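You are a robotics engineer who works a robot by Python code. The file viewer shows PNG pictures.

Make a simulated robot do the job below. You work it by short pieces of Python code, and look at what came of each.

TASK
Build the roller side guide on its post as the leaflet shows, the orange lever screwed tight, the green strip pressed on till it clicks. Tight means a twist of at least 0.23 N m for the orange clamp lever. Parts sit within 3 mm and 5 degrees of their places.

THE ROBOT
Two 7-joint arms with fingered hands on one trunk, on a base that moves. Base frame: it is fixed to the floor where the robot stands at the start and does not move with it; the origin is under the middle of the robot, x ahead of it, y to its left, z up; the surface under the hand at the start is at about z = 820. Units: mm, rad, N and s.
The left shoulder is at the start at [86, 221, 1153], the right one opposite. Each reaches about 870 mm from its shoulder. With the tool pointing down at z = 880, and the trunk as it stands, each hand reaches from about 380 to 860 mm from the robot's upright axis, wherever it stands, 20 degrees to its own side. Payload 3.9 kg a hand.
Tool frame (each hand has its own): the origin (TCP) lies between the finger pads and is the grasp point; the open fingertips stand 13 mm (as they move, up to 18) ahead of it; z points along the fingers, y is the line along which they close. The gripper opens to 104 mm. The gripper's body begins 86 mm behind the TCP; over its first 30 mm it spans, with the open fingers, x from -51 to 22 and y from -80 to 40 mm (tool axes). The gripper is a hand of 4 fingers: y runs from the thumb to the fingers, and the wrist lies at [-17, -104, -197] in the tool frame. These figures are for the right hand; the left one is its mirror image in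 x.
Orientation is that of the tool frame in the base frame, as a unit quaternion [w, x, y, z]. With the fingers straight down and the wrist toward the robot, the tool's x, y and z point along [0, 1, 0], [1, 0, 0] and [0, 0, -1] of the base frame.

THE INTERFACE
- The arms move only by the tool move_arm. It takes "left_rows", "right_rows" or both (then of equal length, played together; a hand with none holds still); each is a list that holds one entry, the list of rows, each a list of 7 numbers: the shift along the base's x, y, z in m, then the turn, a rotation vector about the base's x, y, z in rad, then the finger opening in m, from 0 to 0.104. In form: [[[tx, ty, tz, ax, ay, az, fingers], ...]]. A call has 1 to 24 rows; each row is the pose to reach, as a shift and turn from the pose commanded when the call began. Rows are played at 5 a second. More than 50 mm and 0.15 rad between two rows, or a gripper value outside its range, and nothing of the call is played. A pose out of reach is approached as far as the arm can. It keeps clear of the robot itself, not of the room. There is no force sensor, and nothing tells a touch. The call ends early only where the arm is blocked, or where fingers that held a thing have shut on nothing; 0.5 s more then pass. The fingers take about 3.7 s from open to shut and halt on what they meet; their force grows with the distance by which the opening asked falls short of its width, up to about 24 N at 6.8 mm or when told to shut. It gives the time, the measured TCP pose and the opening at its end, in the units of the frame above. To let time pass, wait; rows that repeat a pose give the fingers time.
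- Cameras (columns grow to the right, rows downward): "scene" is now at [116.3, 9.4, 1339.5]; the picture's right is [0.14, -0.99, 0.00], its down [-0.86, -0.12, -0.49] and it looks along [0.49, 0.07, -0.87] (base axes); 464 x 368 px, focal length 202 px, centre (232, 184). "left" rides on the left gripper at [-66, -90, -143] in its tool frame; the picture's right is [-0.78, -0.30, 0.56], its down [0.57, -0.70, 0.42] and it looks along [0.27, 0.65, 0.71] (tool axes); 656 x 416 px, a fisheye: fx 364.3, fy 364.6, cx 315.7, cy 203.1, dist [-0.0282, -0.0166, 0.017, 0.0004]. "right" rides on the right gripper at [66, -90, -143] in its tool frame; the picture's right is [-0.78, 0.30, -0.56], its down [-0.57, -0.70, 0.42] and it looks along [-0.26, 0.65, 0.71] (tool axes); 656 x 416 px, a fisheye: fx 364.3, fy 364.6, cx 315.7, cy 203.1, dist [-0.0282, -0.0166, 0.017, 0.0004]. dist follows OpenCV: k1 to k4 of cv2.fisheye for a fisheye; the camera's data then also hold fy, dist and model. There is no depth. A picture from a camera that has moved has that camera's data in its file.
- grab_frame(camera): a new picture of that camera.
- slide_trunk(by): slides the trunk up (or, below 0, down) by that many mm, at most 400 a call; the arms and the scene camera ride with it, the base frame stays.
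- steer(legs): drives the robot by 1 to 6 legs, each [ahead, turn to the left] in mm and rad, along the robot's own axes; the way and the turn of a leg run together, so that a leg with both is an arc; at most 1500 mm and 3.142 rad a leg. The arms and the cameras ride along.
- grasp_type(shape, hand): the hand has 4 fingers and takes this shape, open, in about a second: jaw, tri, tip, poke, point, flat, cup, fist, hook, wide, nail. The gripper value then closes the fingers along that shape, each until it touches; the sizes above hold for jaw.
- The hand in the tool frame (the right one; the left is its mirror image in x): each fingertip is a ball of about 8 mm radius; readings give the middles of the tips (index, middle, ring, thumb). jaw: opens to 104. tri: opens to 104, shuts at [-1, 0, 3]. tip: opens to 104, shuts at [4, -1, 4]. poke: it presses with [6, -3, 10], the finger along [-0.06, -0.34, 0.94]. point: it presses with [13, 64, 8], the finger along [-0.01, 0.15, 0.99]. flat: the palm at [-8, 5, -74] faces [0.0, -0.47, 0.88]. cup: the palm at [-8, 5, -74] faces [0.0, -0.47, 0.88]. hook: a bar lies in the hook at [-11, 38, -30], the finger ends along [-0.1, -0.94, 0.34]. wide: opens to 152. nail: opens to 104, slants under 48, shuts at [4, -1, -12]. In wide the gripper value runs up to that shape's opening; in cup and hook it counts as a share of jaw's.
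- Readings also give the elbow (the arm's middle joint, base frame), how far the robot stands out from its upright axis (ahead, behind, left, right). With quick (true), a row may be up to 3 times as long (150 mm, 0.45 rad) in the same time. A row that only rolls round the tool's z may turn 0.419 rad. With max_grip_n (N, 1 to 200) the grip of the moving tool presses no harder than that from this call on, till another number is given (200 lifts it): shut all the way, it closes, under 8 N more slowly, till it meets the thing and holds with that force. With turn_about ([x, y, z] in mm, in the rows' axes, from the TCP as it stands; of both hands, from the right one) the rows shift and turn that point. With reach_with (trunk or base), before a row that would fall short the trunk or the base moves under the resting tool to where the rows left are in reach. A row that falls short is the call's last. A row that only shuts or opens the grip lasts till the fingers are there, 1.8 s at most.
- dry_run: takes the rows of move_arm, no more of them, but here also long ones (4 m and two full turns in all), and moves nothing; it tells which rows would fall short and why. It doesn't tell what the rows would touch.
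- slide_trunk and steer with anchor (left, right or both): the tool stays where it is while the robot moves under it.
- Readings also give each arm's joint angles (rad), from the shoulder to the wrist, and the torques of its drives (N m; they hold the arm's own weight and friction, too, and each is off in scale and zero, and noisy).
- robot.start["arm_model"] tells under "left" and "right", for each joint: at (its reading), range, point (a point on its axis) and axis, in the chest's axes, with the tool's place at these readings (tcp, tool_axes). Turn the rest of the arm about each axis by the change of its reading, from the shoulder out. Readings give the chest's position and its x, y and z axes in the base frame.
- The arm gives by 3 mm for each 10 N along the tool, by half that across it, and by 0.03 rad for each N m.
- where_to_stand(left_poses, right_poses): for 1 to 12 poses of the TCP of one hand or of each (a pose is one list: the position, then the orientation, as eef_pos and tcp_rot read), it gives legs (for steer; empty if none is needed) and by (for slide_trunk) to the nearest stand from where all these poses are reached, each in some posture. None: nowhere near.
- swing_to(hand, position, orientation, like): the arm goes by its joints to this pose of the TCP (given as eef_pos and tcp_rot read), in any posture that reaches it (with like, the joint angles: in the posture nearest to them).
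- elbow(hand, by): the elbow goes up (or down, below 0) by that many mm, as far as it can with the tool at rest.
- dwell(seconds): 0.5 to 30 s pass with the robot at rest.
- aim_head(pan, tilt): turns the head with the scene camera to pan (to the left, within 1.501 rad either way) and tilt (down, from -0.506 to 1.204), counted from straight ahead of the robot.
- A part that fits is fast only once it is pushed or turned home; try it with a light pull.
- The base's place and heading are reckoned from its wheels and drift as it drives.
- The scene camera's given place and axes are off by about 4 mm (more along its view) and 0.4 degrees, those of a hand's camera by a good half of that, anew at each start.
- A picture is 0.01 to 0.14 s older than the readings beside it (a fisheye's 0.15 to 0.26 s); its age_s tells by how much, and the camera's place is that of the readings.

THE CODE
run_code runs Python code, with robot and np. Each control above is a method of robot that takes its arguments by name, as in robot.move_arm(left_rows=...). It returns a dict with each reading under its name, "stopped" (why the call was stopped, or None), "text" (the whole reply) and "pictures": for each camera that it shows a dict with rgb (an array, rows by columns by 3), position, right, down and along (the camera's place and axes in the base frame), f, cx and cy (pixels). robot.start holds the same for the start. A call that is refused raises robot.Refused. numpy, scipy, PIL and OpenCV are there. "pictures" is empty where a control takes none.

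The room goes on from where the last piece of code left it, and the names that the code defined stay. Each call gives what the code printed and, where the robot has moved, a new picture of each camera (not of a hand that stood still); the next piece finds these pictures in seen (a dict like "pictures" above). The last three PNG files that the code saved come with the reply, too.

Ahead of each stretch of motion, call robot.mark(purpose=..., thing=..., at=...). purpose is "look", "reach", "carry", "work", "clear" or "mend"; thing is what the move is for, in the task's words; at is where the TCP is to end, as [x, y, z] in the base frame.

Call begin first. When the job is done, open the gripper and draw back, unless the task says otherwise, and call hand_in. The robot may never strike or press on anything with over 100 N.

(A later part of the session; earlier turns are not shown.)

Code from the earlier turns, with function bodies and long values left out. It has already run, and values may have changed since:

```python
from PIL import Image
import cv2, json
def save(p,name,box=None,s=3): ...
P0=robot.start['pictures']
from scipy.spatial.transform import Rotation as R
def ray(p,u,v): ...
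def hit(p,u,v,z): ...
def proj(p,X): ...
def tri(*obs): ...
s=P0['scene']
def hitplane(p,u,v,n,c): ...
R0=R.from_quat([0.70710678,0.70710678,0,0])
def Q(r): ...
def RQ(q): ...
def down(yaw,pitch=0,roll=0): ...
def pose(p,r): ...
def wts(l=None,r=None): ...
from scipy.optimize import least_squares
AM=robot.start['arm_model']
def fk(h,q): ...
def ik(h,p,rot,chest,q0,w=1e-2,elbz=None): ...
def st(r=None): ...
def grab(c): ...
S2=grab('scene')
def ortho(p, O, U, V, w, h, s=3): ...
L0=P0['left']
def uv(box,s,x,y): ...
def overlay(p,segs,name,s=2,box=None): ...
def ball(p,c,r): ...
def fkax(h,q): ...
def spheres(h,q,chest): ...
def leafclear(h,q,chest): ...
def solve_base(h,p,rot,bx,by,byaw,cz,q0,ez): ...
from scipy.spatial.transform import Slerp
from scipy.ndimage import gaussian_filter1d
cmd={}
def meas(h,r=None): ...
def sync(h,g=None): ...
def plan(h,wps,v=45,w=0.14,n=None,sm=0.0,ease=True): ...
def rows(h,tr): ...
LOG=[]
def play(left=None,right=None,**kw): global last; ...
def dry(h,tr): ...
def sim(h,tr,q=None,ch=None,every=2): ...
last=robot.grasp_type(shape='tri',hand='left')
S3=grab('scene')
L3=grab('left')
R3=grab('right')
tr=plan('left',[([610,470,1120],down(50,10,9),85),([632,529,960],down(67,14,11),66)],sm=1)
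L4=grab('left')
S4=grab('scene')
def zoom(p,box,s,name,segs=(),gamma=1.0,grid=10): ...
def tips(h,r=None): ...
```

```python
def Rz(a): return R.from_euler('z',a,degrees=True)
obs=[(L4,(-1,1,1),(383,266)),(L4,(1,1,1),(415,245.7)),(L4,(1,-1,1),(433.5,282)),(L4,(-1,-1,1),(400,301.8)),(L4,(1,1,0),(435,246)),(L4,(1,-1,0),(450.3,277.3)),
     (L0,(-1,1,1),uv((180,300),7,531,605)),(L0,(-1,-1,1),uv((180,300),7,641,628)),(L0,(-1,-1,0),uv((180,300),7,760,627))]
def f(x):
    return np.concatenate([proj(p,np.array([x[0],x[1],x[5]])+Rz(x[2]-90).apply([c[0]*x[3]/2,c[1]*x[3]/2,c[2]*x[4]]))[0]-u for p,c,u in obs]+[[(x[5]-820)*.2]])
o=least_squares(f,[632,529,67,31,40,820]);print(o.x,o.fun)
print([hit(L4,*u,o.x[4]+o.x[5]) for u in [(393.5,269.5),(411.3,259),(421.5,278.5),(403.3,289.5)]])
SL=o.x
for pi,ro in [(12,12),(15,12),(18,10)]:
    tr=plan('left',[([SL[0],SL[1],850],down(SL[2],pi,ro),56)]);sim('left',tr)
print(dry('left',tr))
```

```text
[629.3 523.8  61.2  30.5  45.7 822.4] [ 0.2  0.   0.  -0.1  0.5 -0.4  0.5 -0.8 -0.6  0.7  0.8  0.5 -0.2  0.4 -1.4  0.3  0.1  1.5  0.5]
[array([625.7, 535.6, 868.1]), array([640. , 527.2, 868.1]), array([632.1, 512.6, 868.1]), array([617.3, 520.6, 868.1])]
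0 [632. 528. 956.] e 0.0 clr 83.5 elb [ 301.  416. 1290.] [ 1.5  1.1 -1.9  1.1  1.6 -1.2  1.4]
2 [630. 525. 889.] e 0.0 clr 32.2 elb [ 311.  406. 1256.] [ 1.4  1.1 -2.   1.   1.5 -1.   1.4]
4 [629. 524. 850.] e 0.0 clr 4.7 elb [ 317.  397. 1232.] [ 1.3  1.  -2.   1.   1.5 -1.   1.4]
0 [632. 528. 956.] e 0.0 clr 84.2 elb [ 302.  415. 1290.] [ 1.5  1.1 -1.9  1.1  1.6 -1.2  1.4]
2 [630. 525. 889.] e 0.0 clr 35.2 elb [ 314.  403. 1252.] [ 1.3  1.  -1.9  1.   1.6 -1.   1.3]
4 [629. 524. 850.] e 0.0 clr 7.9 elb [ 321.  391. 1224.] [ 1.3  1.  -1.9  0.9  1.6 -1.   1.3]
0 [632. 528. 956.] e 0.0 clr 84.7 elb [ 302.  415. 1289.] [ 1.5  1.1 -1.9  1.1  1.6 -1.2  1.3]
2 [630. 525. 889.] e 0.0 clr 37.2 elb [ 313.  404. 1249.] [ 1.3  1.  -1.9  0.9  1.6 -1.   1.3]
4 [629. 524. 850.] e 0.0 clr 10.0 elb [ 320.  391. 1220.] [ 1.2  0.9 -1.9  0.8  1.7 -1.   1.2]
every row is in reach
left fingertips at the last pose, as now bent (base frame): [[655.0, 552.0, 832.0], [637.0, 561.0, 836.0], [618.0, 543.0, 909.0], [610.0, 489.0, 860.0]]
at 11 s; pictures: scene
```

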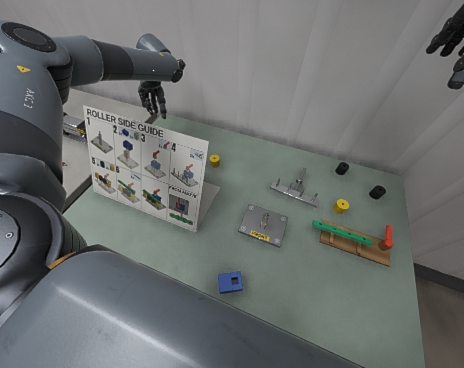

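```python
last=robot.elbow(hand='left',by=40); print(last['left_elbow'],last['left_joint angles'],last['left_eef_pos'],last['stopped'])
play(left=plan('left',[([630,524,895],down(61.2,11,13),58)]))
st(); print(leafclear('left',last['left_joint angles'],last['chest position']))
L5=grab('left');S5=grab('scene')
def boxsegs(c,yaw,lx,ly,h,rot=None):
    r_=rot if rot is not None else Rz(yaw)
    C=lambda sx,sy,z: np.array(c)+r_.apply([sx*lx/2,sy*ly/2,z])
    sq=[(-1,-1),(1,-1),(1,1),(-1,1),(-1,-1)]
    ed=[(C(*sq[i],z),C(*sq[i+1],z)) for i in range(4) for z in (0,h)]+[(C(*a,0),C(*a,h)) for a in sq[:4]]
    return [np.linspace(a,b,6) for a,b in ed]
zoom(L5,(260,190,460,380),5,'a.png',boxsegs([SL[0],SL[1],SL[5]],SL[2],SL[3],SL[3],SL[4]))
sim('left',plan('left',[([630,524,858],None)]))
```

```text
[323.1, 371.6, 1334.5] [1.759, 0.984, -2.512, 1.063, 2.025, -0.983, 1.292] [632.6, 528.5, 975.2] None
left at [631.3 524.  894.4] err [ 1.3  0.  -0.6] [ 0.  -0.1  0.2] gap 55.6 chest 1245.8 t 13.2
t 13.2 stopped None chest [1.3, 0.5, 1245.8] base [0.6, -1.6, -0.004]
left [631.3, 524.0, 894.4] [-0.132, 0.255, 0.956, -0.064] gap 55.6 tri elb [327.6, 385.4, 1280.8] 
   q [1.522, 0.99, -2.297, 1.066, 1.703, -0.913, 1.398] tq [12.89, 8.65, 3.69, -7.18, -1.54, -0.15, -0.1] 
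   tips [[-10.1, 35.5, 3.2], [10.9, 35.0, 3.9], [30.4, -7.4, -54.2], [-0.2, -37.0, 2.6]]
right [557.6, -162.7, 1296.5] [-0.001, 0.707, 0.707, -0.001] gap 104.0 jaw elb [291.7, -422.6, 1311.7] 
   q [1.379, 1.157, -0.576, 1.663, -1.868, 1.744, -2.449] tq [15.32, 5.36, 7.42, -0.52, 0.15, -0.76, 0.03] 
   tips [[12.0, 58.8, 3.2], [-10.2, 60.1, 4.3], [-35.6, 59.9, 0.5], [0.0, -59.6, 1.0]]
(np.float64(45.2), 18)
0 [630. 524. 858.] e 0.0 clr 20.3 elb [ 334.  379. 1257.] [ 1.4  0.9 -2.3  1.   1.7 -0.9  1.4]
at 13 s; pictures: scene, left, a.png
```

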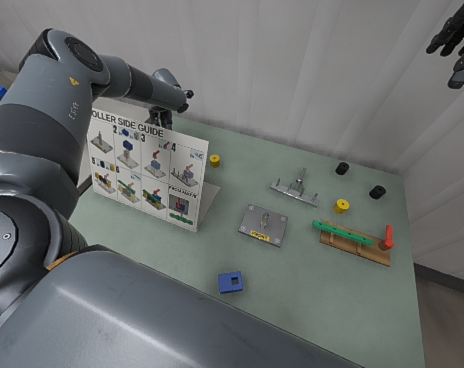

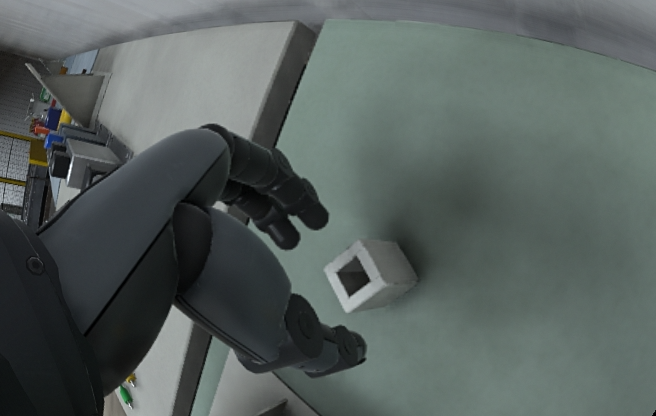

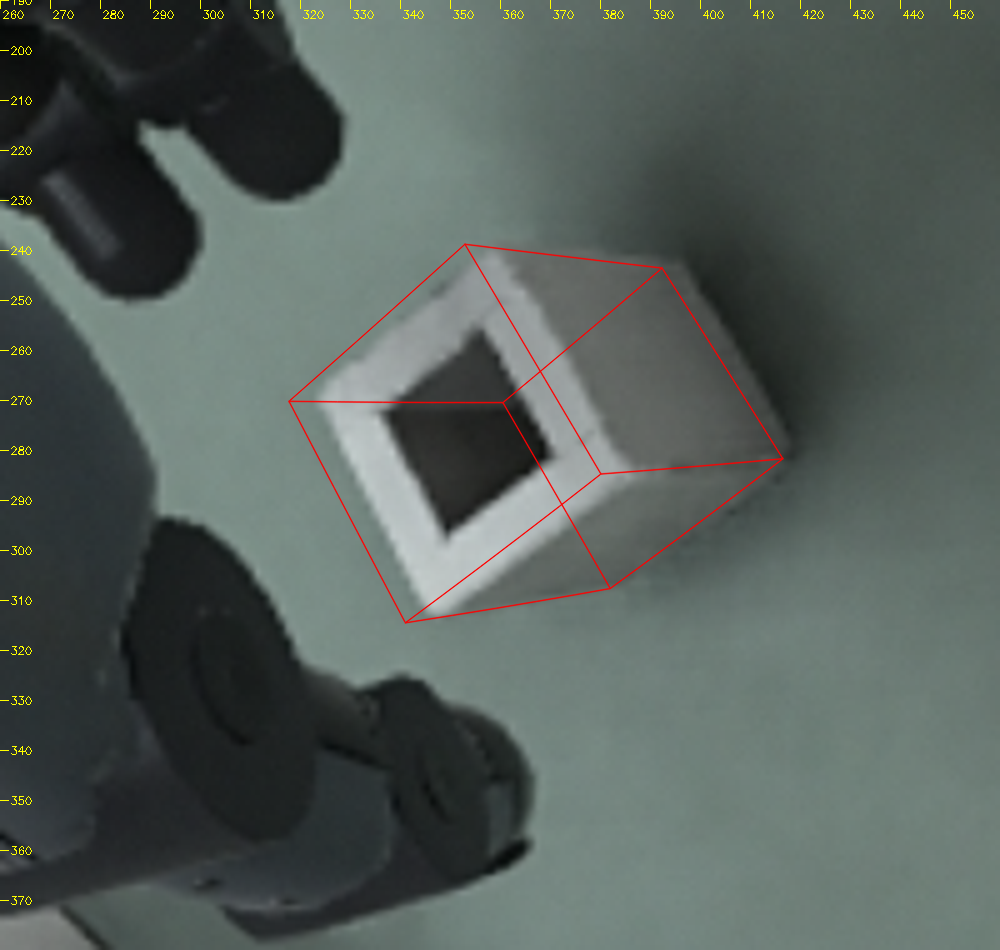

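```python
b=(260,190)
obs+= [(L5,(-1,1,1),uv(b,5,317,398)),(L5,(1,1,1),uv(b,5,490,242)),(L5,(1,-1,1),uv(b,5,629,470)),(L5,(-1,-1,1),uv(b,5,433,620)),(L5,(1,1,0),uv(b,5,682,260)),(L5,(1,-1,0),uv(b,5,795,450))]
o=least_squares(f,SL);print(o.x,o.fun);SL=o.x
print(L5['position'],L5['age_s'], meas('left')[0]+meas('left')[1].apply([-66,-90,-143]), last['pictures']['left']['position'])
```

```text
[629.1 524.8  60.9  31.   45.  817.7] [ 1.8 -0.8  1.7 -0.9  2.1 -1.1  2.  -1.6  0.3  0.1  1.6 -0.1  1.5  1.   0.5  1.   1.6  2.1 -1.5  0.  -0.7  0.1 -1.5  0.2 -1.4 -0.3 -1.7  1.1 -0.3  1.3 -0.5]
Traceback (most recent call last):
  File "code17", line 5, in <module>
    print(L5['position'],L5['age_s'], meas('left')[0]+meas('left')[1].apply([-66,-90,-143]), last['pictures']['left']['position'])
                                                                                             ~~~~~~~~~~~~~~~~^^^^^^^^
KeyError: 'left'
at 13 s; pictures: none, as the robot has not moved
```

```python
for r_ in [robot.start]+LOG:
    for h in ('left','right'):
        t,Rm,_=fk(h,r_[h+'_joint angles']); p,rr=meas(h,r_)
        print(h,'read',p,'read-fk',p-t,'chest',r_['chest position'],'rot',np.degrees((rr*R.from_matrix(Rm).inv()).as_rotvec()).round(2), r_['chest axes'][0])
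print(L4['position']-meas('left',LOG[0])[1].apply([-66,-90,-143]),L5['position']-meas('left',LOG[1])[1].apply([-66,-90,-143]))
print(S3['position'],S4['position'],S5['position'])
def shifted(p,d): q=dict(p);q['position']=np.array(p['position'])+d;return q
obs0=obs
for k in (0.5,1):
    A=shifted(L4,k*np.array([1.7,.4,-1.2]));B=shifted(L5,k*np.array([-1.3,0,.6]))
    obs=[(A if p is L4 else B if p is L5 else p,c,u) for p,c,u in obs0]
    o=least_squares(f,SL);print(k,o.x,o.cost)
```

```text
left read [ 556.2  241.  1158.3] read-fk [  -0.2    0.5 1145.5] chest [-0.2, -0.2, 1145.5] rot [ 0.1  0.  -0. ] [1.0, 0.0, -0.0002]
right read [ 557.3 -162.7 1196.1] read-fk [   0.4    0.  1144.6] chest [-0.2, -0.2, 1145.5] rot [ 0.   0.1 -0.1] [1.0, 0.0, -0.0002]
left read [630.3 528.6 976.2] read-fk [  -0.9    0.2 1245.6] chest [-0.4, 0.1, 1245.3] rot [ 0.  0. -0.] [1.0, 0.0, -0.0001]
right read [ 556.5 -163.6 1295.5] read-fk [  -0.9   -0.1 1244.2] chest [-0.4, 0.1, 1245.3] rot [0.  0.1 0. ] [1.0, 0.0, -0.0001]
left read [631.3 524.  894.4] read-fk [   0.4   -1.2 1245.1] chest [1.3, 0.5, 1245.8] rot [-0.   0.1  0.1] [1.0, 0.0, -0.0004]
right read [ 557.6 -162.7 1296.5] read-fk [   0.2    0.8 1245.2] chest [1.3, 0.5, 1245.8] rot [-0.   0.1  0. ] [1.0, 0.0, -0.0004]
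[631.4 527.6 974.5] [631.1 523.1 893.7]
[ 118.2   27.1 1446.7] [ 118.3   27.1 1447. ] [ 118.6   27.1 1447.1]
0.5 [629.2 524.5  61.   30.9  45.  818.4] 14.255340876161291
1 [629.2 524.4  61.   30.9  44.9 818.9] 22.004427193775367
at 13 s; pictures: none, as the robot has not moved
```

```python
g=robot.grab_frame(camera='left');L5b=g['pictures']['left'];print(g.keys(),g['text'],L5b['position'],L5['position'],L5b['age_s'],L5['age_s'])
obs=obs0;SL=least_squares(f,SL).x
bs=boxsegs([SL[0],SL[1],SL[5]],SL[2],SL[3],SL[3],SL[4])
Image.fromarray(np.hstack([zoom(p,(310,225,425,325),5,None,bs) for p in (L5,L5b)])).save('a.png')
print(repr(L5b['right'].tolist()),L5b['position'].tolist())
```

```text
dict_keys(['stopped', 'text', 'taken', 'pictures']) taken [ 684.6  420.1 1033.1] [ 684.6  420.1 1033.1] 0.219 0.219
[0.3495, -0.6769, -0.6478] [684.6, 420.1, 1033.1]
at 13 s; pictures: a.png
```

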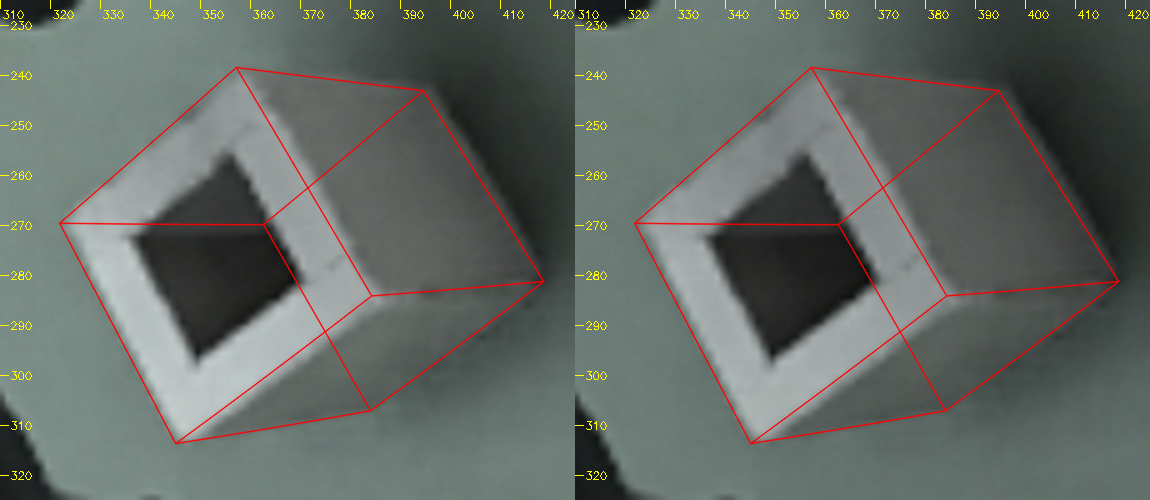

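```python
rg=down(61,11,13); pg=np.array([629.2,524.6,852])-rg.apply([0.3,-0.5,3.3])
play(left=plan('left',[(pg,rg,50)],v=22))
print(leafclear('left',last['left_joint angles'],last['chest position']),last['left_elbow'])
L6=grab('left')
def grip(h,g,n=1,**kw): return play(**{h:[(cmd[h][0],cmd[h][1],g)]*n},**kw)
if not last['stopped']:
    grip('left',0,max_grip_n=14); st()
    L7=grab('left');G7=last
    Image.fromarray(np.hstack([zoom(p,(250,200,420,370),4,None,bs) for p in (L6,L7)])).save('a.png')
```

```text
left at [631.9 525.  855.2] err [ 1.3 -0.1  0.2] [ 0.   0.1 -0.1] gap 49.2 chest 1247.4 t 14.3
(np.float64(14.1), 17) [326.4, 386.0, 1245.9]
left at [631.9 525.1 855.6] err [1.3 0.  0.6] [-0.  -0.1 -0.1] gap 26.0 chest 1247.4 t 16.0
t 16.0 stopped None chest [-0.1, 0.7, 1247.4] base [0.6, -1.6, -0.004]
left [631.9, 525.1, 855.6] [-0.132, 0.259, 0.955, -0.064] gap 26.0 tri elb [327.1, 386.6, 1245.1] 
   q [1.361, 0.949, -2.142, 0.958, 1.609, -0.916, 1.389] tq [12.81, 10.21, 4.49, -6.02, -1.52, -0.09, -0.11] 
   tips [[-8.5, 20.8, 3.8], [10.7, 20.3, 3.2], [29.8, -6.9, -59.1], [1.2, -23.0, 3.3]]
right [557.4, -162.8, 1296.4] [-0.001, 0.707, 0.707, 0.0] gap 104.0 jaw elb [291.3, -421.0, 1309.9] 
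   q [1.375, 1.159, -0.576, 1.667, -1.868, 1.74, -2.449] tq [15.76, 4.81, 7.45, -0.67, 0.16, -0.69, -0.02] 
   tips [[12.0, 58.8, 3.2], [-10.2, 60.1, 4.3], [-35.6, 59.9, 0.5], [0.0, -59.6, 1.0]]
at 16 s; pictures: scene, left, a.png
```

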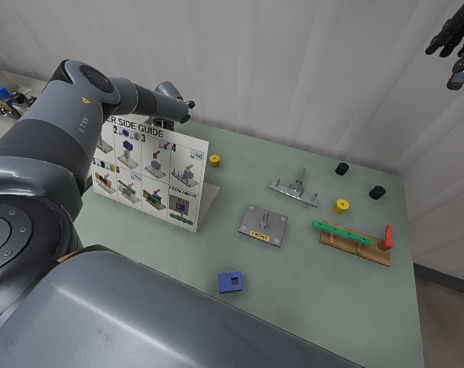

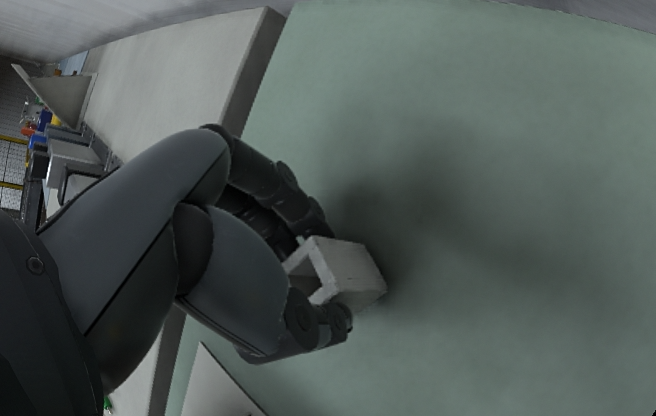

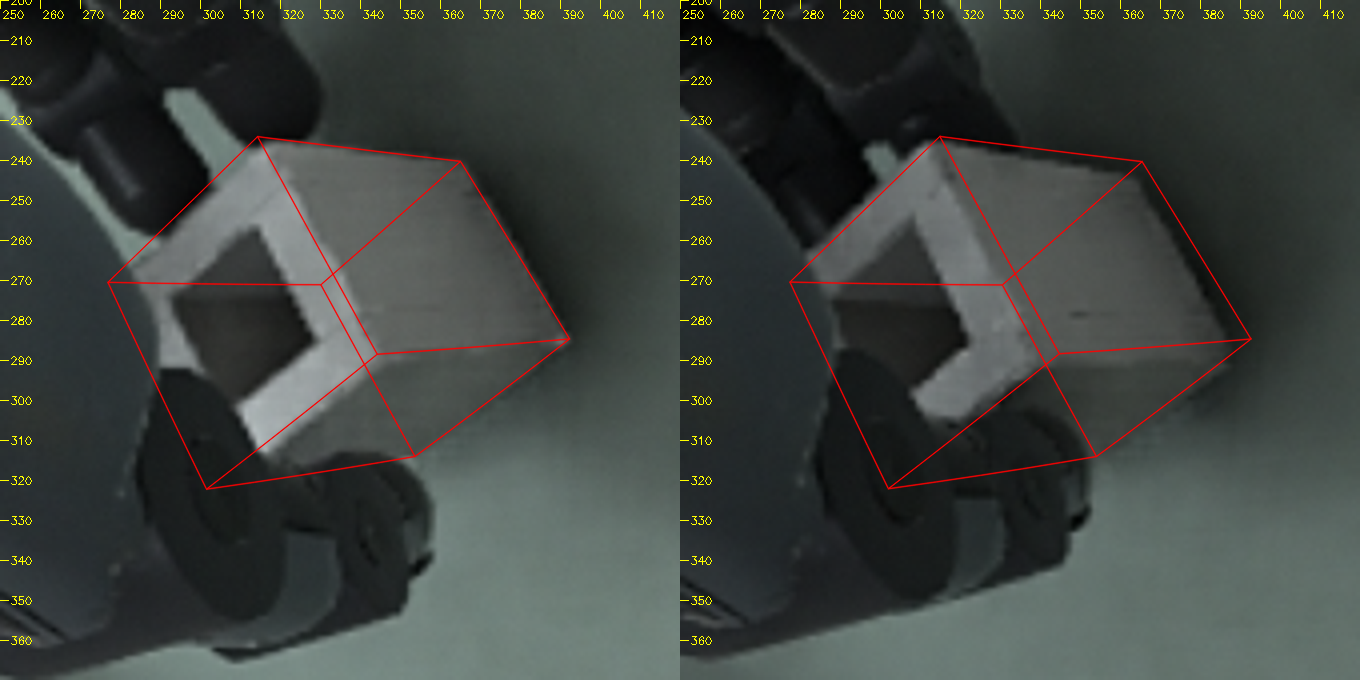

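```python
Image.fromarray(np.hstack([zoom(L3,(566,280,656,405),7,None),zoom(R3,(0,290,90,415),7,None)])).save('a.png')
Image.fromarray(np.hstack([zoom(s,(205,150,270,205),10,None),zoom(S2,(235,183,300,238),10,None)])).save('b.png')
Image.fromarray(np.hstack([zoom(s,(190,225,240,275),12,None),zoom(S2,(205,250,255,300),12,None)])).save('c.png')
```

```text
at 16 s; pictures: a.png, b.png, c.png
```

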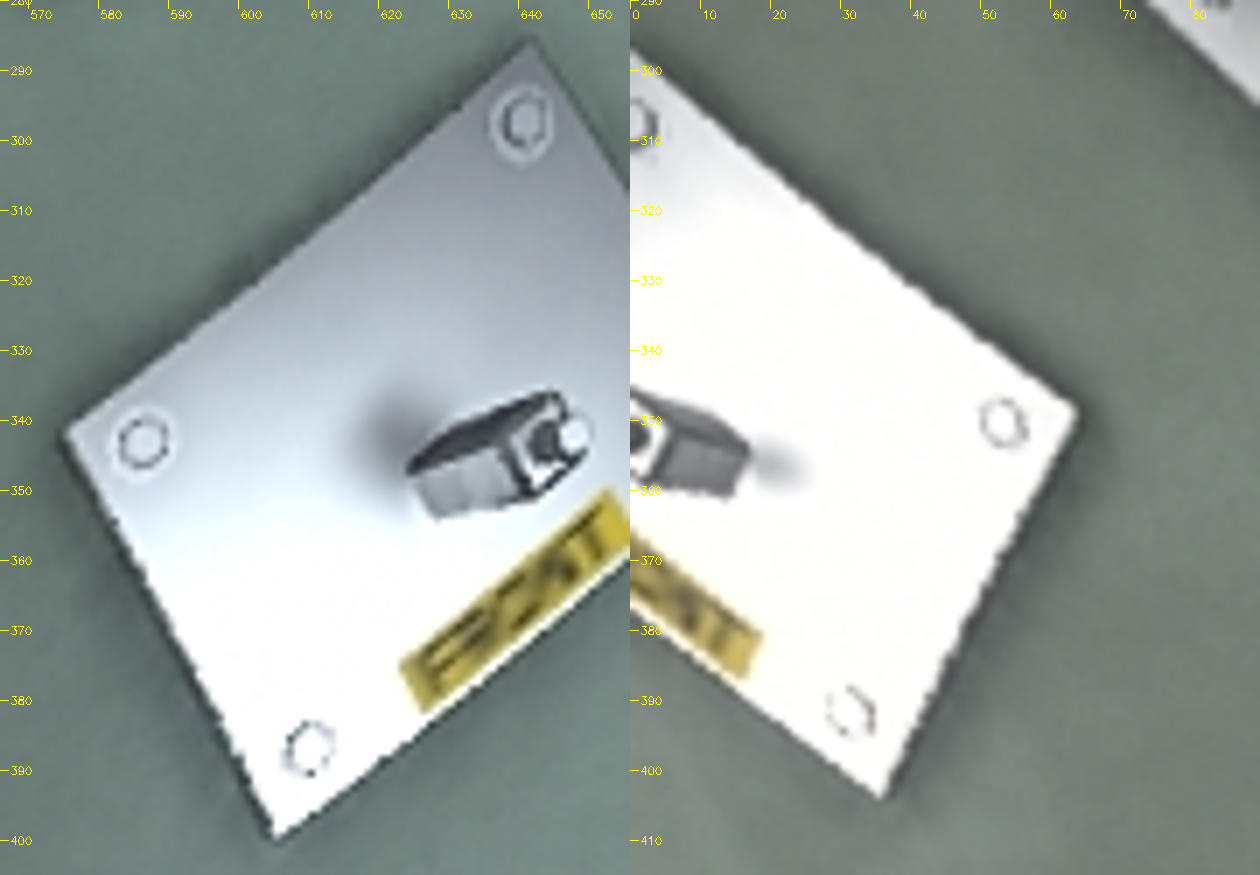

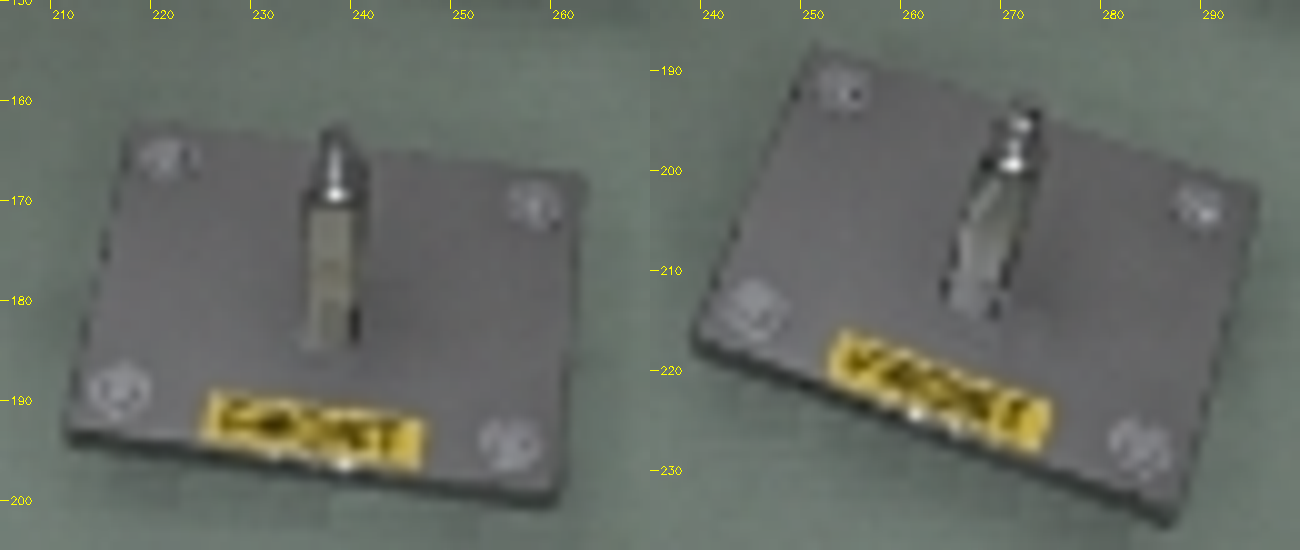

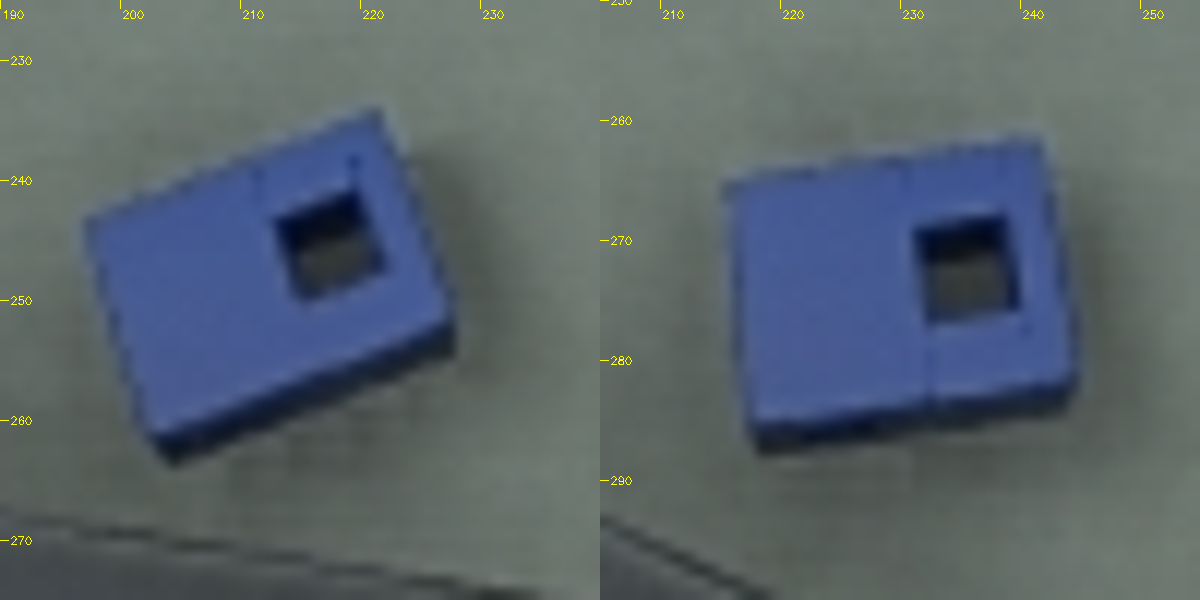

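```python
l=lambda x,y:(L3,*uv((566,280),7,x,y)); rr=lambda x,y:(R3,*uv((0,290),7,x-630,y)); a=lambda x,y:(s,*uv((205,150),10,x,y)); b2=lambda x,y:(S2,*uv((235,183),10,x-650,y))
F={'scrBL':[l(143,442),a(168,159),b2(842,90)],'scrBR':[l(523,122),rr(1003,422),a(533,205),b2(1198,206)],'scrFL':[l(309,748),a(119,390),b2(752,310)],'scrFR':[rr(850,712),a(509,444),b2(1139,444)],
   'cBR':[l(529,33),rr(1080,410),a(589,175),b2(1262,187)],'cBL':[l(62,433),a(127,122),b2(814,42)],'cFL':[l(274,841),a(65,428),b2(693,331)],'cFR':[rr(882,801),a(562,489),b2(1181,509)],
   'stud':[l(573,433),a(338,138),b2(1027,112)]}
for k,v in F.items(): print(k,*tri(*v))
for z in (850,):
    B=np.array([hit(s,*uv((190,225),12,*u),z) for u in [(82,222),(380,103),(457,313),(150,432)]]);print(B,B.mean(0),np.degrees(np.arctan2(*(B[0]+B[3]-B[1]-B[2])[1::-1])),np.linalg.norm(B[0]-B[1]),np.linalg.norm(B[1]-B[2]))
    print(hit(s,*uv((190,225),12,330,245),z),hit(s,*uv((190,225),12,172,470),819))
def reach(h,p,rot,ch=None,n=8,q0=None):
    ch=ch or last['chest position'];rng=np.random.default_rng(0);lo,hi=np.array(AM[h]['range']).T;out=[]
    q,e,pts=ik(h,p,rot,ch,q0 if q0 is not None else last[h+'_joint angles'])
    return q,round(e,1),pts[3].round(),float(leafclear(h,q,ch)[0])
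for y in (-90,-60,-30,0,30,60,90,120,150,180,210):
    tr=plan('right',[([380,0,1050],down(0)),([300,60,1000],down(y/2)),([212,69,950],down(y)),([212,69,845],down(y))])
    print('R',y,dry('right',tr).split('\n')[0][:230])
```

```text
scrBL [455.4  89.  836.3] [1.1, 0.8, 0.9]
scrBR [456.8 -21.2 833.3] [1.3, 1.5, 0.5, 1.4]
scrFL [375.6  89.2 836.5] [1.6, 1.0, 1.1]
scrFR [377.1 -21.4 832.2] [1.0, 0.8, 0.5]
cBR [470.9 -36.1 831.7] [1.3, 0.6, 0.8, 0.1]
cBL [468.2 103.1 836.1] [1.2, 1.5, 0.3]
cFL [363.1 103.  834.6] [0.4, 0.4, 0.1]
cFR [363.7 -36.5 833.2] [1.2, 0.9, 1.0]
stud [405.5  33.7 928.4] [0.8, 0.8, 0.7]
[[216.8 108.9 850. ]
 [248.9  54.2 850. ]
 [210.2  32.3 850. ]
 [180.1  87.  850. ]] [214.   70.6 850. ] 119.6429829976974 63.39462791086815 44.43206368356751
[219.5  59.2 850. ] [177.7  85.9 819. ]
R -90 every row is in reach
R -60 right hand would fall short: row 14, 15, 16, 17, 18, 19 (row 14: the arm would meet the robot's body; short by 16.0 mm and 0.087 rad; the last pose is in reach with the trunk moved by 50.0 mm; with reach_with the robot looks for a
R -30 right hand would fall short: row 12, 13, 14, 15, 16, 17 (row 12: the arm would meet the robot's body; short by 14.0 mm and 0.035 rad; the last pose is in reach with the trunk moved by 50.0 mm; with reach_with the robot looks for a
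R 0 right hand would fall short: row 12, 13, 14, 15, 16, 17 (row 12: the arm would meet the robot's body; short by 14.0 mm and 0.0 rad; the last pose is in reach with the trunk moved by 50.0 mm; with reach_with the robot looks for a p
R 30 right hand would fall short: row 13, 14, 15, 16, 17 (row 13: the arm would meet the robot's body; short by 42.0 mm and 0.105 rad; the last pose is in reach with the trunk moved by 50.0 mm; with reach_with the robot looks for a pla
R 60 right hand would fall short: row 14, 15, 16, 17, 18, 19 (row 14: the arm would meet the robot's body; short by 16.0 mm and 0.087 rad; another posture of the arm reaches the last pose; with reach_with the robot looks for a place fr
R 90 right hand would fall short: row 19, 20, 21, 22, 23 (row 19: the arm would meet the robot's body; short by 7.0 mm and 0.052 rad; another posture of the arm reaches the last pose; with reach_with the robot looks for a place from wh
R 120 every row is in reach
R 150 every row is in reach
R 180 right hand would fall short: row 15, 16, 17 (row 15: the arm would meet the robot's body; short by 18.0 mm and 0.262 rad; another posture of the arm reaches the last pose; with reach_with the robot looks for a place from which the
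R 210 right hand would fall short: row 15, 16, 17, 18, 19 (row 15: the arm would meet the robot's body; short by 11.0 mm and 0.192 rad; another posture of the arm reaches the last pose; with reach_with the robot looks for a place from w
at 16 s; pictures: scene
```

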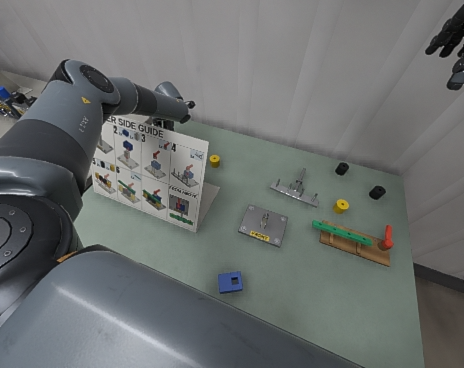

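```python
p0=cmd['left'][0]
trL=plan('left',[(p0+[0,0,60],None),([615,470,1040],down(50,11,13)),([570,230,1135],down(0,11,13)),([440,60,1090],down(-65,11,13)),([405,33,983],down(-90,11,13))],sm=1.2,v=44,w=.13)
sim('left',trL);print(len(trL),dry('left',trL))
trR=plan('right',[([490,-135,950],down(95),80)])
sim('right',trR,every=4);print(dry('right',trR))
```

```text
0 [630. 522. 878.] e 0.0 clr 28.6 elb [ 321.  395. 1265.] [ 1.4  1.  -2.2  1.   1.6 -0.9  1.4]
2 [624. 503. 960.] e 0.0 clr 78.7 elb [ 295.  416. 1326.] [ 1.6  1.2 -2.2  1.3  1.5 -1.   1.4]
4 [ 614.  462. 1027.] e 0.0 clr 107.4 elb [ 264.  430. 1365.] [ 1.8  1.3 -2.2  1.6  1.5 -1.1  1.4]
6 [ 602.  400. 1067.] e 0.0 clr 77.1 elb [ 243.  436. 1385.] [ 1.9  1.4 -2.1  1.8  1.4 -1.2  1.3]
8 [ 589.  330. 1095.] e 0.0 clr 60.1 elb [ 234.  435. 1398.] [ 2.   1.4 -2.1  1.9  1.4 -1.2  1.2]
10 [ 574.  263. 1120.] e 0.0 clr 56.6 elb [ 233.  429. 1410.] [ 2.1  1.4 -2.   2.1  1.4 -1.2  1.1]
12 [ 552.  210. 1127.] e 0.0 clr 50.1 elb [ 231.  426. 1415.] [ 2.1  1.4 -2.   2.2  1.4 -1.1  1. ]
14 [ 524.  170. 1119.] e 0.0 clr 47.6 elb [ 228.  428. 1415.] [ 2.1  1.4 -2.   2.3  1.4 -1.   0.8]
16 [ 495.  131. 1109.] e 0.0 clr 62.7 elb [ 230.  427. 1415.] [ 2.1  1.4 -2.   2.4  1.4 -0.9  0.7]
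18 [ 466.   94. 1098.] e 0.0 clr 88.3 elb [ 238.  421. 1415.] [ 2.1  1.4 -1.9  2.4  1.4 -0.8  0.6]
20 [ 439.   62. 1072.] e 0.0 clr 110.1 elb [ 254.  412. 1410.] [ 2.   1.3 -1.9  2.5  1.4 -0.7  0.4]
22 [ 417.   42. 1019.] e 0.0 clr 120.2 elb [ 280.  393. 1403.] [ 2.   1.2 -2.1  2.5  1.2 -0.6  0.3]
24 [405.  33. 983.] e 0.0 clr 127.2 elb [ 298.  385. 1384.] [ 1.9  1.1 -2.1  2.5  1.1 -0.5  0.3]
25 every row is in reach
left fingertips at the last pose, as now bent (base frame): [[397.0, 13.0, 973.0], [417.0, 12.0, 978.0], [421.0, 27.0, 1048.0], [406.0, 56.0, 985.0]]
0 [ 554. -162. 1280.] e 0.0 clr 431.9 elb [ 285. -429. 1301.] [ 1.3  1.2 -0.6  1.7 -1.8  1.7 -2.5]
4 [ 533. -153. 1172.] e 1.6 clr 363.1 elb [ 236. -469. 1271.] [ 1.   1.4 -0.6  1.9 -1.6  1.2 -3. ]
8 [ 512. -144. 1063.] e 71.4 clr 290.2 elb [ 227. -422. 1423.] [ 2.2  1.4 -2.3  2.1 -1.6  0.3 -3. ]
12 [ 492. -136.  960.] e 3.7 clr 287.0 elb [ 316. -306. 1430.] [ 2.1  0.8 -2.5  1.7 -2.8 -0.6 -1.9]
13 [ 490. -135.  950.] e 1.6 clr 286.8 elb [ 322. -301. 1425.] [ 2.1  0.8 -2.5  1.7 -2.8 -0.7 -1.9]
right hand would fall short: row 6, 7, 8, 9, 10, 11, 12, 13, 14 (row 6: joint 7 at its end (1 is at the shoulder); short by 24.0 mm and 0.122 rad; another posture of the arm reaches the last pose; with reach_with the robot looks for a place from which the rows are in reach)
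right fingertips at the last pose, as now bent (base frame): [[474.0, -77.0, 948.0], [497.0, -74.0, 947.0], [521.0, -72.0, 951.0], [496.0, -195.0, 950.0]]
at 16 s; pictures: scene
```

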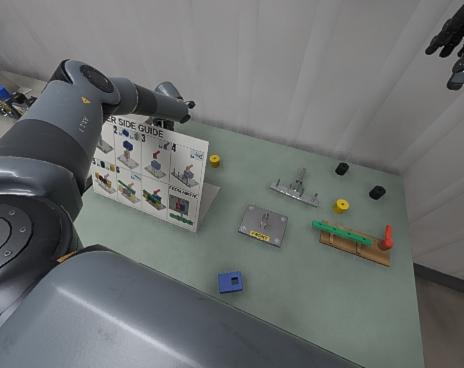

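```python
ch=last['chest position']
for ez in (1180,1250):
    qR,e,pts=ik('right',[490,-135,950],down(95),ch,[1.2,1.2,-1.2,2,1.2,-.8,.4],elbz=ez);print(qR,e,pts[3])
qR,e,pts=ik('right',[490,-135,950],down(95),ch,[1.2,1.2,-1.2,2,1.2,-.8,.4],elbz=1190)
q0=np.array(last['right_joint angles'])
for u in np.linspace(0,1,9):
    t,Rm,pts=fk('right',q0+(qR-q0)*u);print(u,(t+ch).round(),Rm[:,2])
trL=plan('left',[(p0+[0,0,60],None),([625,470,1040],down(50,11,13)),([590,210,1140],down(0,11,13)),([450,50,1090],down(-65,11,13)),([405,33,983],down(-90,11,13))],sm=1.2,v=46,w=.13,n=24)
print(max(np.linalg.norm(np.diff([t[0] for t in trL],axis=0),axis=1)), max((b[1]*a[1].inv()).magnitude() for a,b in zip(trL,trL[1:])))
sim('left',trL)
```

```text
[ 0.7  1.1 -0.8  2.   1.8 -1.1 -0.9] 0.00014467453971443573 [ 240.  -454.8 1180.1]
[ 1.1  1.3 -1.2  2.   2.  -0.9 -0.9] 0.0001960227487977673 [ 258.2 -454.6 1249.9]
0.0 [ 557. -163. 1297.] [ 0.  0. -1.]
0.125 [ 509.  -50. 1306.] [-0.2  0.5 -0.8]
0.25 [ 468.   14. 1377.] [-0.4  0.8 -0.3]
0.375 [ 491.   13. 1465.] [-0.4  0.9  0.3]
0.5 [ 584.  -38. 1494.] [0.1 0.6 0.8]
0.625 [ 691. -100. 1412.] [0.7 0.3 0.6]
0.75 [ 731. -141. 1239.] [1. 0. 0.]
0.875 [ 655. -147. 1055.] [ 0.7 -0.  -0.7]
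1.0 [ 490. -135.  950.] [ 0. -0. -1.]
45.642314171051645 0.13218862983649324
0 [630. 522. 880.] e 0.0 clr 30.1 elb [ 321.  395. 1267.] [ 1.4  1.  -2.2  1.1  1.6 -0.9  1.4]
2 [628. 499. 968.] e 0.0 clr 85.8 elb [ 295.  415. 1329.] [ 1.6  1.2 -2.2  1.3  1.5 -1.1  1.4]
4 [ 622.  450. 1036.] e 0.0 clr 110.1 elb [ 268.  425. 1368.] [ 1.8  1.3 -2.2  1.5  1.5 -1.1  1.3]
6 [ 613.  378. 1075.] e 0.0 clr 85.7 elb [ 252.  427. 1388.] [ 1.9  1.3 -2.1  1.8  1.4 -1.2  1.3]
8 [ 602.  299. 1105.] e 0.0 clr 74.7 elb [ 249.  420. 1404.] [ 2.   1.3 -2.1  1.9  1.4 -1.2  1.2]
10 [ 588.  228. 1129.] e 0.0 clr 72.3 elb [ 252.  410. 1416.] [ 2.1  1.3 -2.   2.   1.5 -1.1  1. ]
12 [ 561.  178. 1129.] e 0.0 clr 66.3 elb [ 249.  410. 1419.] [ 2.1  1.3 -2.   2.1  1.5 -1.1  0.9]
14 [ 529.  140. 1118.] e 0.0 clr 66.0 elb [ 245.  414. 1418.] [ 2.1  1.3 -1.9  2.3  1.4 -1.   0.8]
16 [ 496.  103. 1107.] e 0.0 clr 82.1 elb [ 247.  413. 1417.] [ 2.1  1.3 -1.9  2.3  1.4 -0.9  0.7]
18 [ 464.   68. 1091.] e 0.0 clr 106.3 elb [ 256.  407. 1415.] [ 2.   1.3 -1.9  2.4  1.4 -0.8  0.5]
20 [ 435.   45. 1050.] e 0.0 clr 120.2 elb [ 272.  402. 1401.] [ 2.   1.2 -1.9  2.5  1.3 -0.7  0.4]
22 [410.  35. 994.] e 0.0 clr 125.7 elb [ 294.  396. 1374.] [ 1.8  1.2 -2.   2.5  1.1 -0.6  0.2]
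23 [405.  33. 983.] e 0.0 clr 127.2 elb [ 298.  394. 1368.] [ 1.8  1.1 -2.   2.5  1.1 -0.5  0.2]
at 16 s; pictures: none, as the robot has not moved
```

```python
robot.mark(purpose='carry',thing='grey spacer sleeve',at=[405,33,867])
play(left=trL); st()
L8=grab('left');S8=grab('scene');G8=last
# nominal mounts from readings
def camM(p): return np.array([p['right'],p['down'],p['along']]).T
MNT={}
for h,prs in (('left',[(L0,robot.start),(L4,LOG[0]),(L5,LOG[1]),(L7,G7),(L8,G8)]),('right',[(P0['right'],robot.start),(R3,LOG[0]),(R3,LOG[1]),(R3,G7)])):
    t=np.array([meas(h,r_)[1].inv().apply(p['position']-meas(h,r_)[0]) for p,r_ in prs]); rm=R.concatenate([meas(h,r_)[1].inv()*R.from_matrix(camM(p)) for p,r_ in prs])
    MNT[h]=(t.mean(0),rm.mean()); print(h,t,np.degrees((rm*rm.mean().inv()).magnitude()).round(3).tolist())
def vcam(h,p,rot,base):
    c=dict(base);M=(rot*MNT[h][1]).as_matrix();c.update(position=np.array(p)+rot.apply(MNT[h][0]),right=M[:,0],down=M[:,1],along=M[:,2]);return c
scene_segs=boxsegs([405.5,33.5,830],0,16,16,98)+boxsegs([416,33.5,820],0,106,140,10)+boxsegs([214,70,820],120,63,44,36)
ims=[overlay(vcam('right',p,down(y,pi),R3),scene_segs,None,1) for p,y,pi in [([490,-110,950],100,-10),([470,-90,940],100,-20),([450,-90,940],90,-20),([480,-70,940],110,-20)]]
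Image.fromarray(np.vstack([np.hstack(ims[:2]),np.hstack(ims[2:])])).save('b.png')
save(L8,'a.png',None,2)
```

```text
left at [403.8  31.7 982.1] err [-1.2 -1.3 -0.9] [ 0.2 -0.1 -0. ] gap 26.1 chest 1245.4 t 21.3
t 21.3 stopped None chest [-0.3, 0.3, 1245.4] base [0.6, -1.6, -0.004]
left [403.8, 31.7, 982.1] [-0.097, 0.989, -0.011, 0.114] gap 26.1 tri elb [296.3, 398.8, 1353.8] 
   q [1.754, 1.162, -1.953, 2.47, 1.091, -0.599, 0.185] tq [8.57, 4.09, 8.57, -0.44, -1.45, 0.57, -0.15] 
   tips [[-8.5, 20.8, 3.8], [10.7, 20.3, 3.2], [30.4, -3.6, -65.0], [1.2, -23.0, 3.3]]
right [557.4, -162.9, 1296.4] [-0.001, 0.707, 0.707, 0.0] gap 104.0 jaw elb [291.2, -423.2, 1309.7] 
   q [1.377, 1.157, -0.576, 1.665, -1.868, 1.742, -2.449] tq [15.74, 4.64, 7.45, -0.77, 0.21, -0.69, -0.02] 
   tips [[12.0, 58.8, 3.2], [-10.2, 60.1, 4.3], [-35.6, 59.9, 0.5], [0.0, -59.6, 1.0]]
left [[ -68.4  -89.4 -142.6]
 [ -67.7  -90.1 -141.5]
 [ -66.4  -90.8 -142.2]
 [ -65.5  -90.5 -142.6]
 [ -66.9  -90.2 -143. ]] [0.112, 0.141, 0.042, 0.077, 0.136]
right [[  66.   -89.4 -144.1]
 [  67.4  -87.2 -145.2]
 [  66.3  -88.5 -144.2]
 [  66.6  -88.1 -144.3]] [0.089, 0.033, 0.096, 0.033]
at 21 s; pictures: scene, left, b.png, a.png
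```

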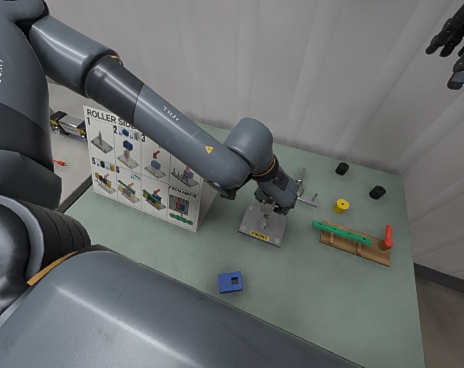

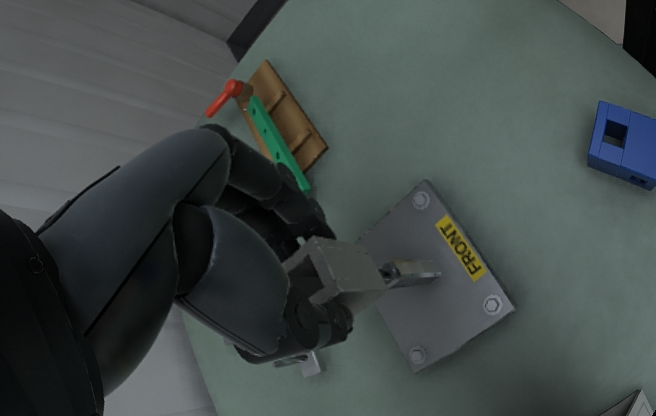

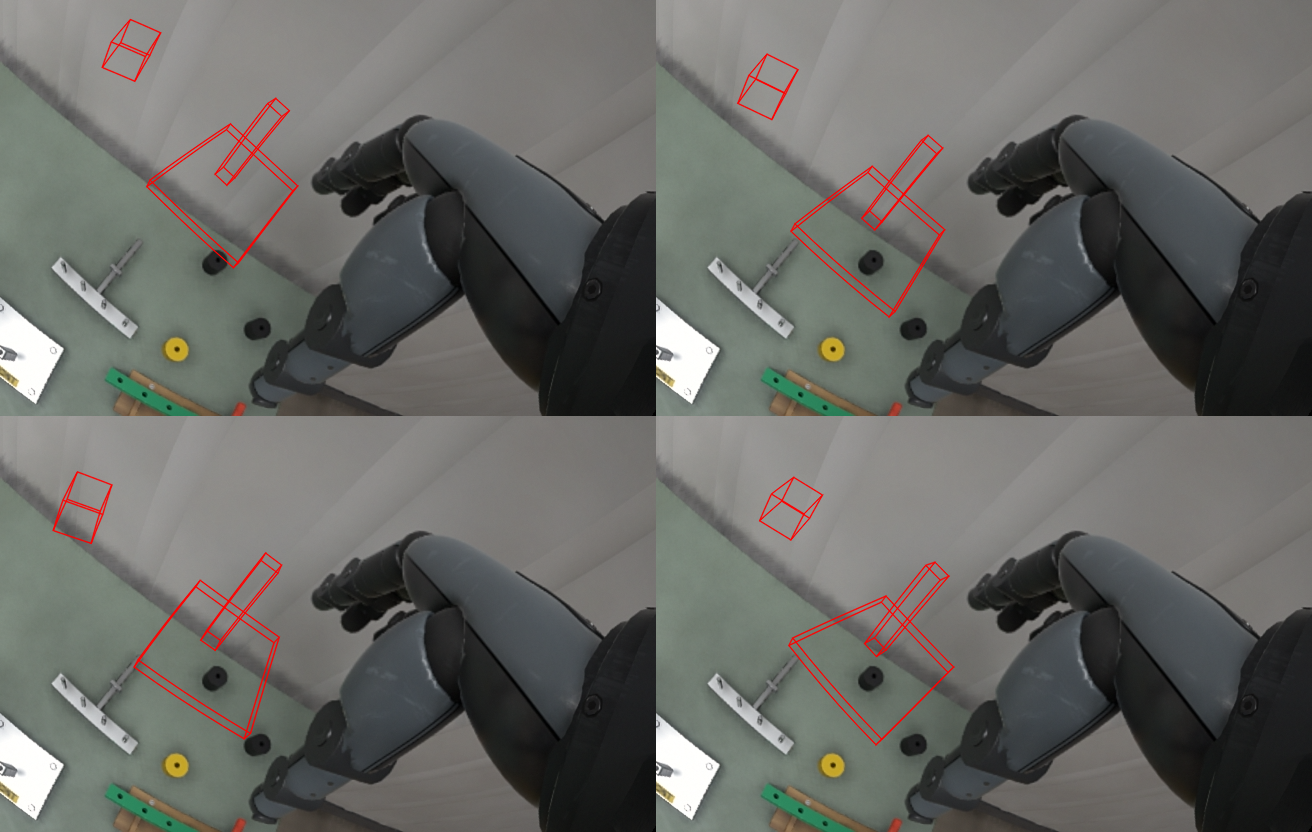

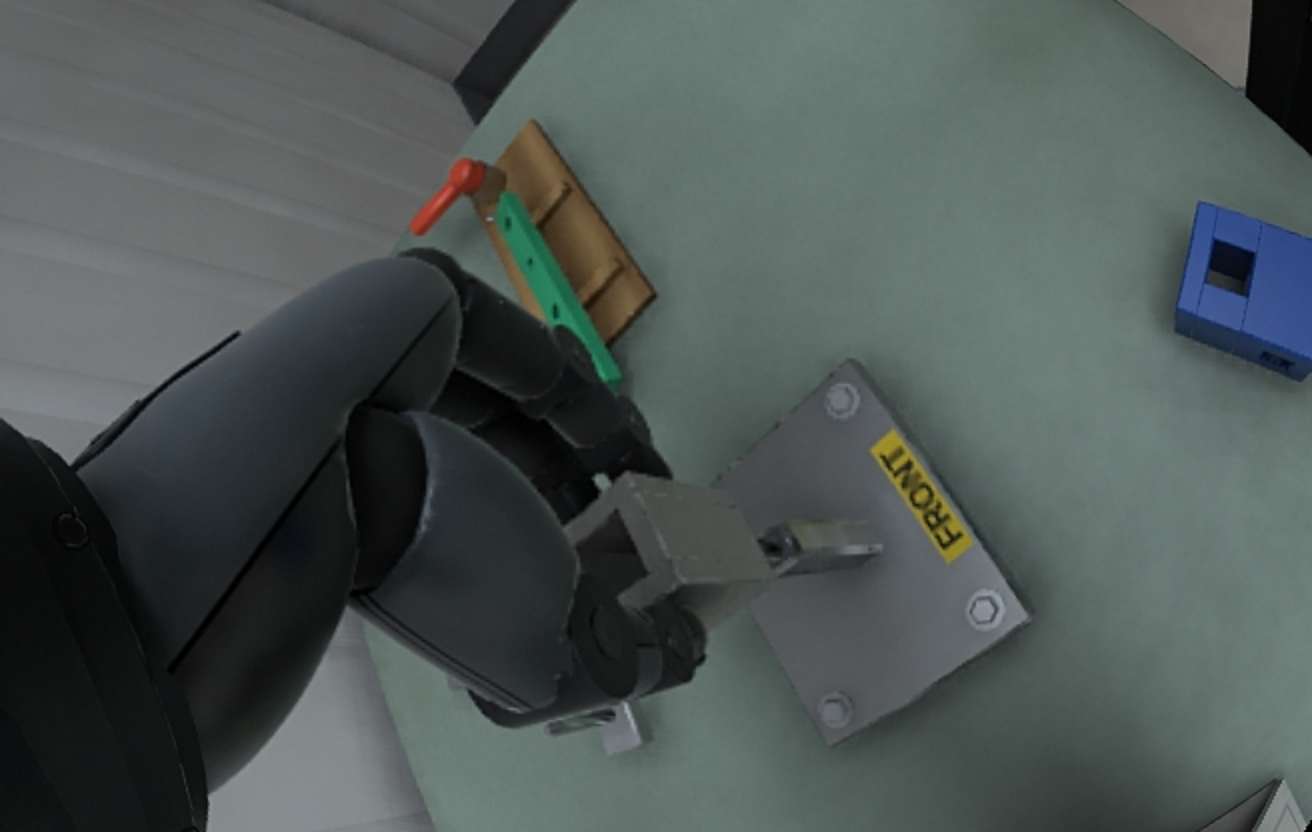

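```python
ch=last['chest position']
POBS=np.array([492,-95,938.]);ROBS=down(100,-22)
trR=plan('right',[([560,-210,1085],down(38,-42),104)])
q1=sim('right',trR,every=9);print(dry('right',trR))
qR,e,pts=ik('right',POBS,ROBS,ch,[1.2,1.2,-1.2,2,1.8,-.8,-.8],elbz=1170);print(qR,e,pts[3])
for u in np.linspace(0,1,9):
    t,Rm,pts=fk('right',q1+(qR-q1)*u);print(u,(t+ch).round(),Rm[:,2],(t+ch+Rm@MNT['right'][0]).round())
```

```text
0 [ 557. -167. 1280.] e 0.0 clr 433.4 elb [ 278. -436. 1297.] [ 1.3  1.2 -0.5  1.7 -1.9  1.6 -2.5]
8 [ 560. -210. 1085.] e 0.0 clr 420.3 elb [ 154. -487. 1352.] [ 1.8  1.7 -2.2  2.  -2.1 -0.4 -2.5]
right hand would fall short: row 7, 8, 9 (row 7: joint 7 at its end (1 is at the shoulder); short by 24.0 mm and 0.105 rad; another posture of the arm reaches the last pose; with reach_with the robot looks for a place from which the rows are in reach)
right fingertips at the last pose, as now bent (base frame): [[590.0, -172.0, 1123.0], [605.0, -190.0, 1123.0], [618.0, -210.0, 1126.0], [526.0, -237.0, 1045.0]]
[ 0.8  1.1 -0.9  1.8  2.3 -1.  -1.3] 8.952419192846668e-05 [ 252.  -443.9 1170. ]
0.0 [ 560. -210. 1085.] [ 0.5  0.4 -0.7] [ 391. -257. 1133.]
0.125 [ 597. -168. 1161.] [ 0.5  0.7 -0.5] [ 432. -218. 1218.]
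0.25 [ 649. -173. 1224.] [ 0.6  0.8 -0.1] [ 488. -229. 1286.]
0.375 [ 704. -218. 1242.] [0.7 0.7 0.2] [ 545. -277. 1308.]
0.5 [ 740. -276. 1196.] [0.9 0.3 0.2] [ 583. -334. 1269.]
0.625 [ 734. -308. 1094.] [ 1.  -0.1 -0. ] [ 588. -366. 1185.]
0.75 [ 679. -282.  981.] [ 0.8 -0.2 -0.5] [ 556. -352. 1095.]
0.875 [ 586. -199.  915.] [ 0.4 -0.  -0.9] [ 501. -300. 1039.]
1.0 [492. -95. 938.] [-0.1  0.4 -0.9] [ 450. -240. 1039.]
at 21 s; pictures: scene
```

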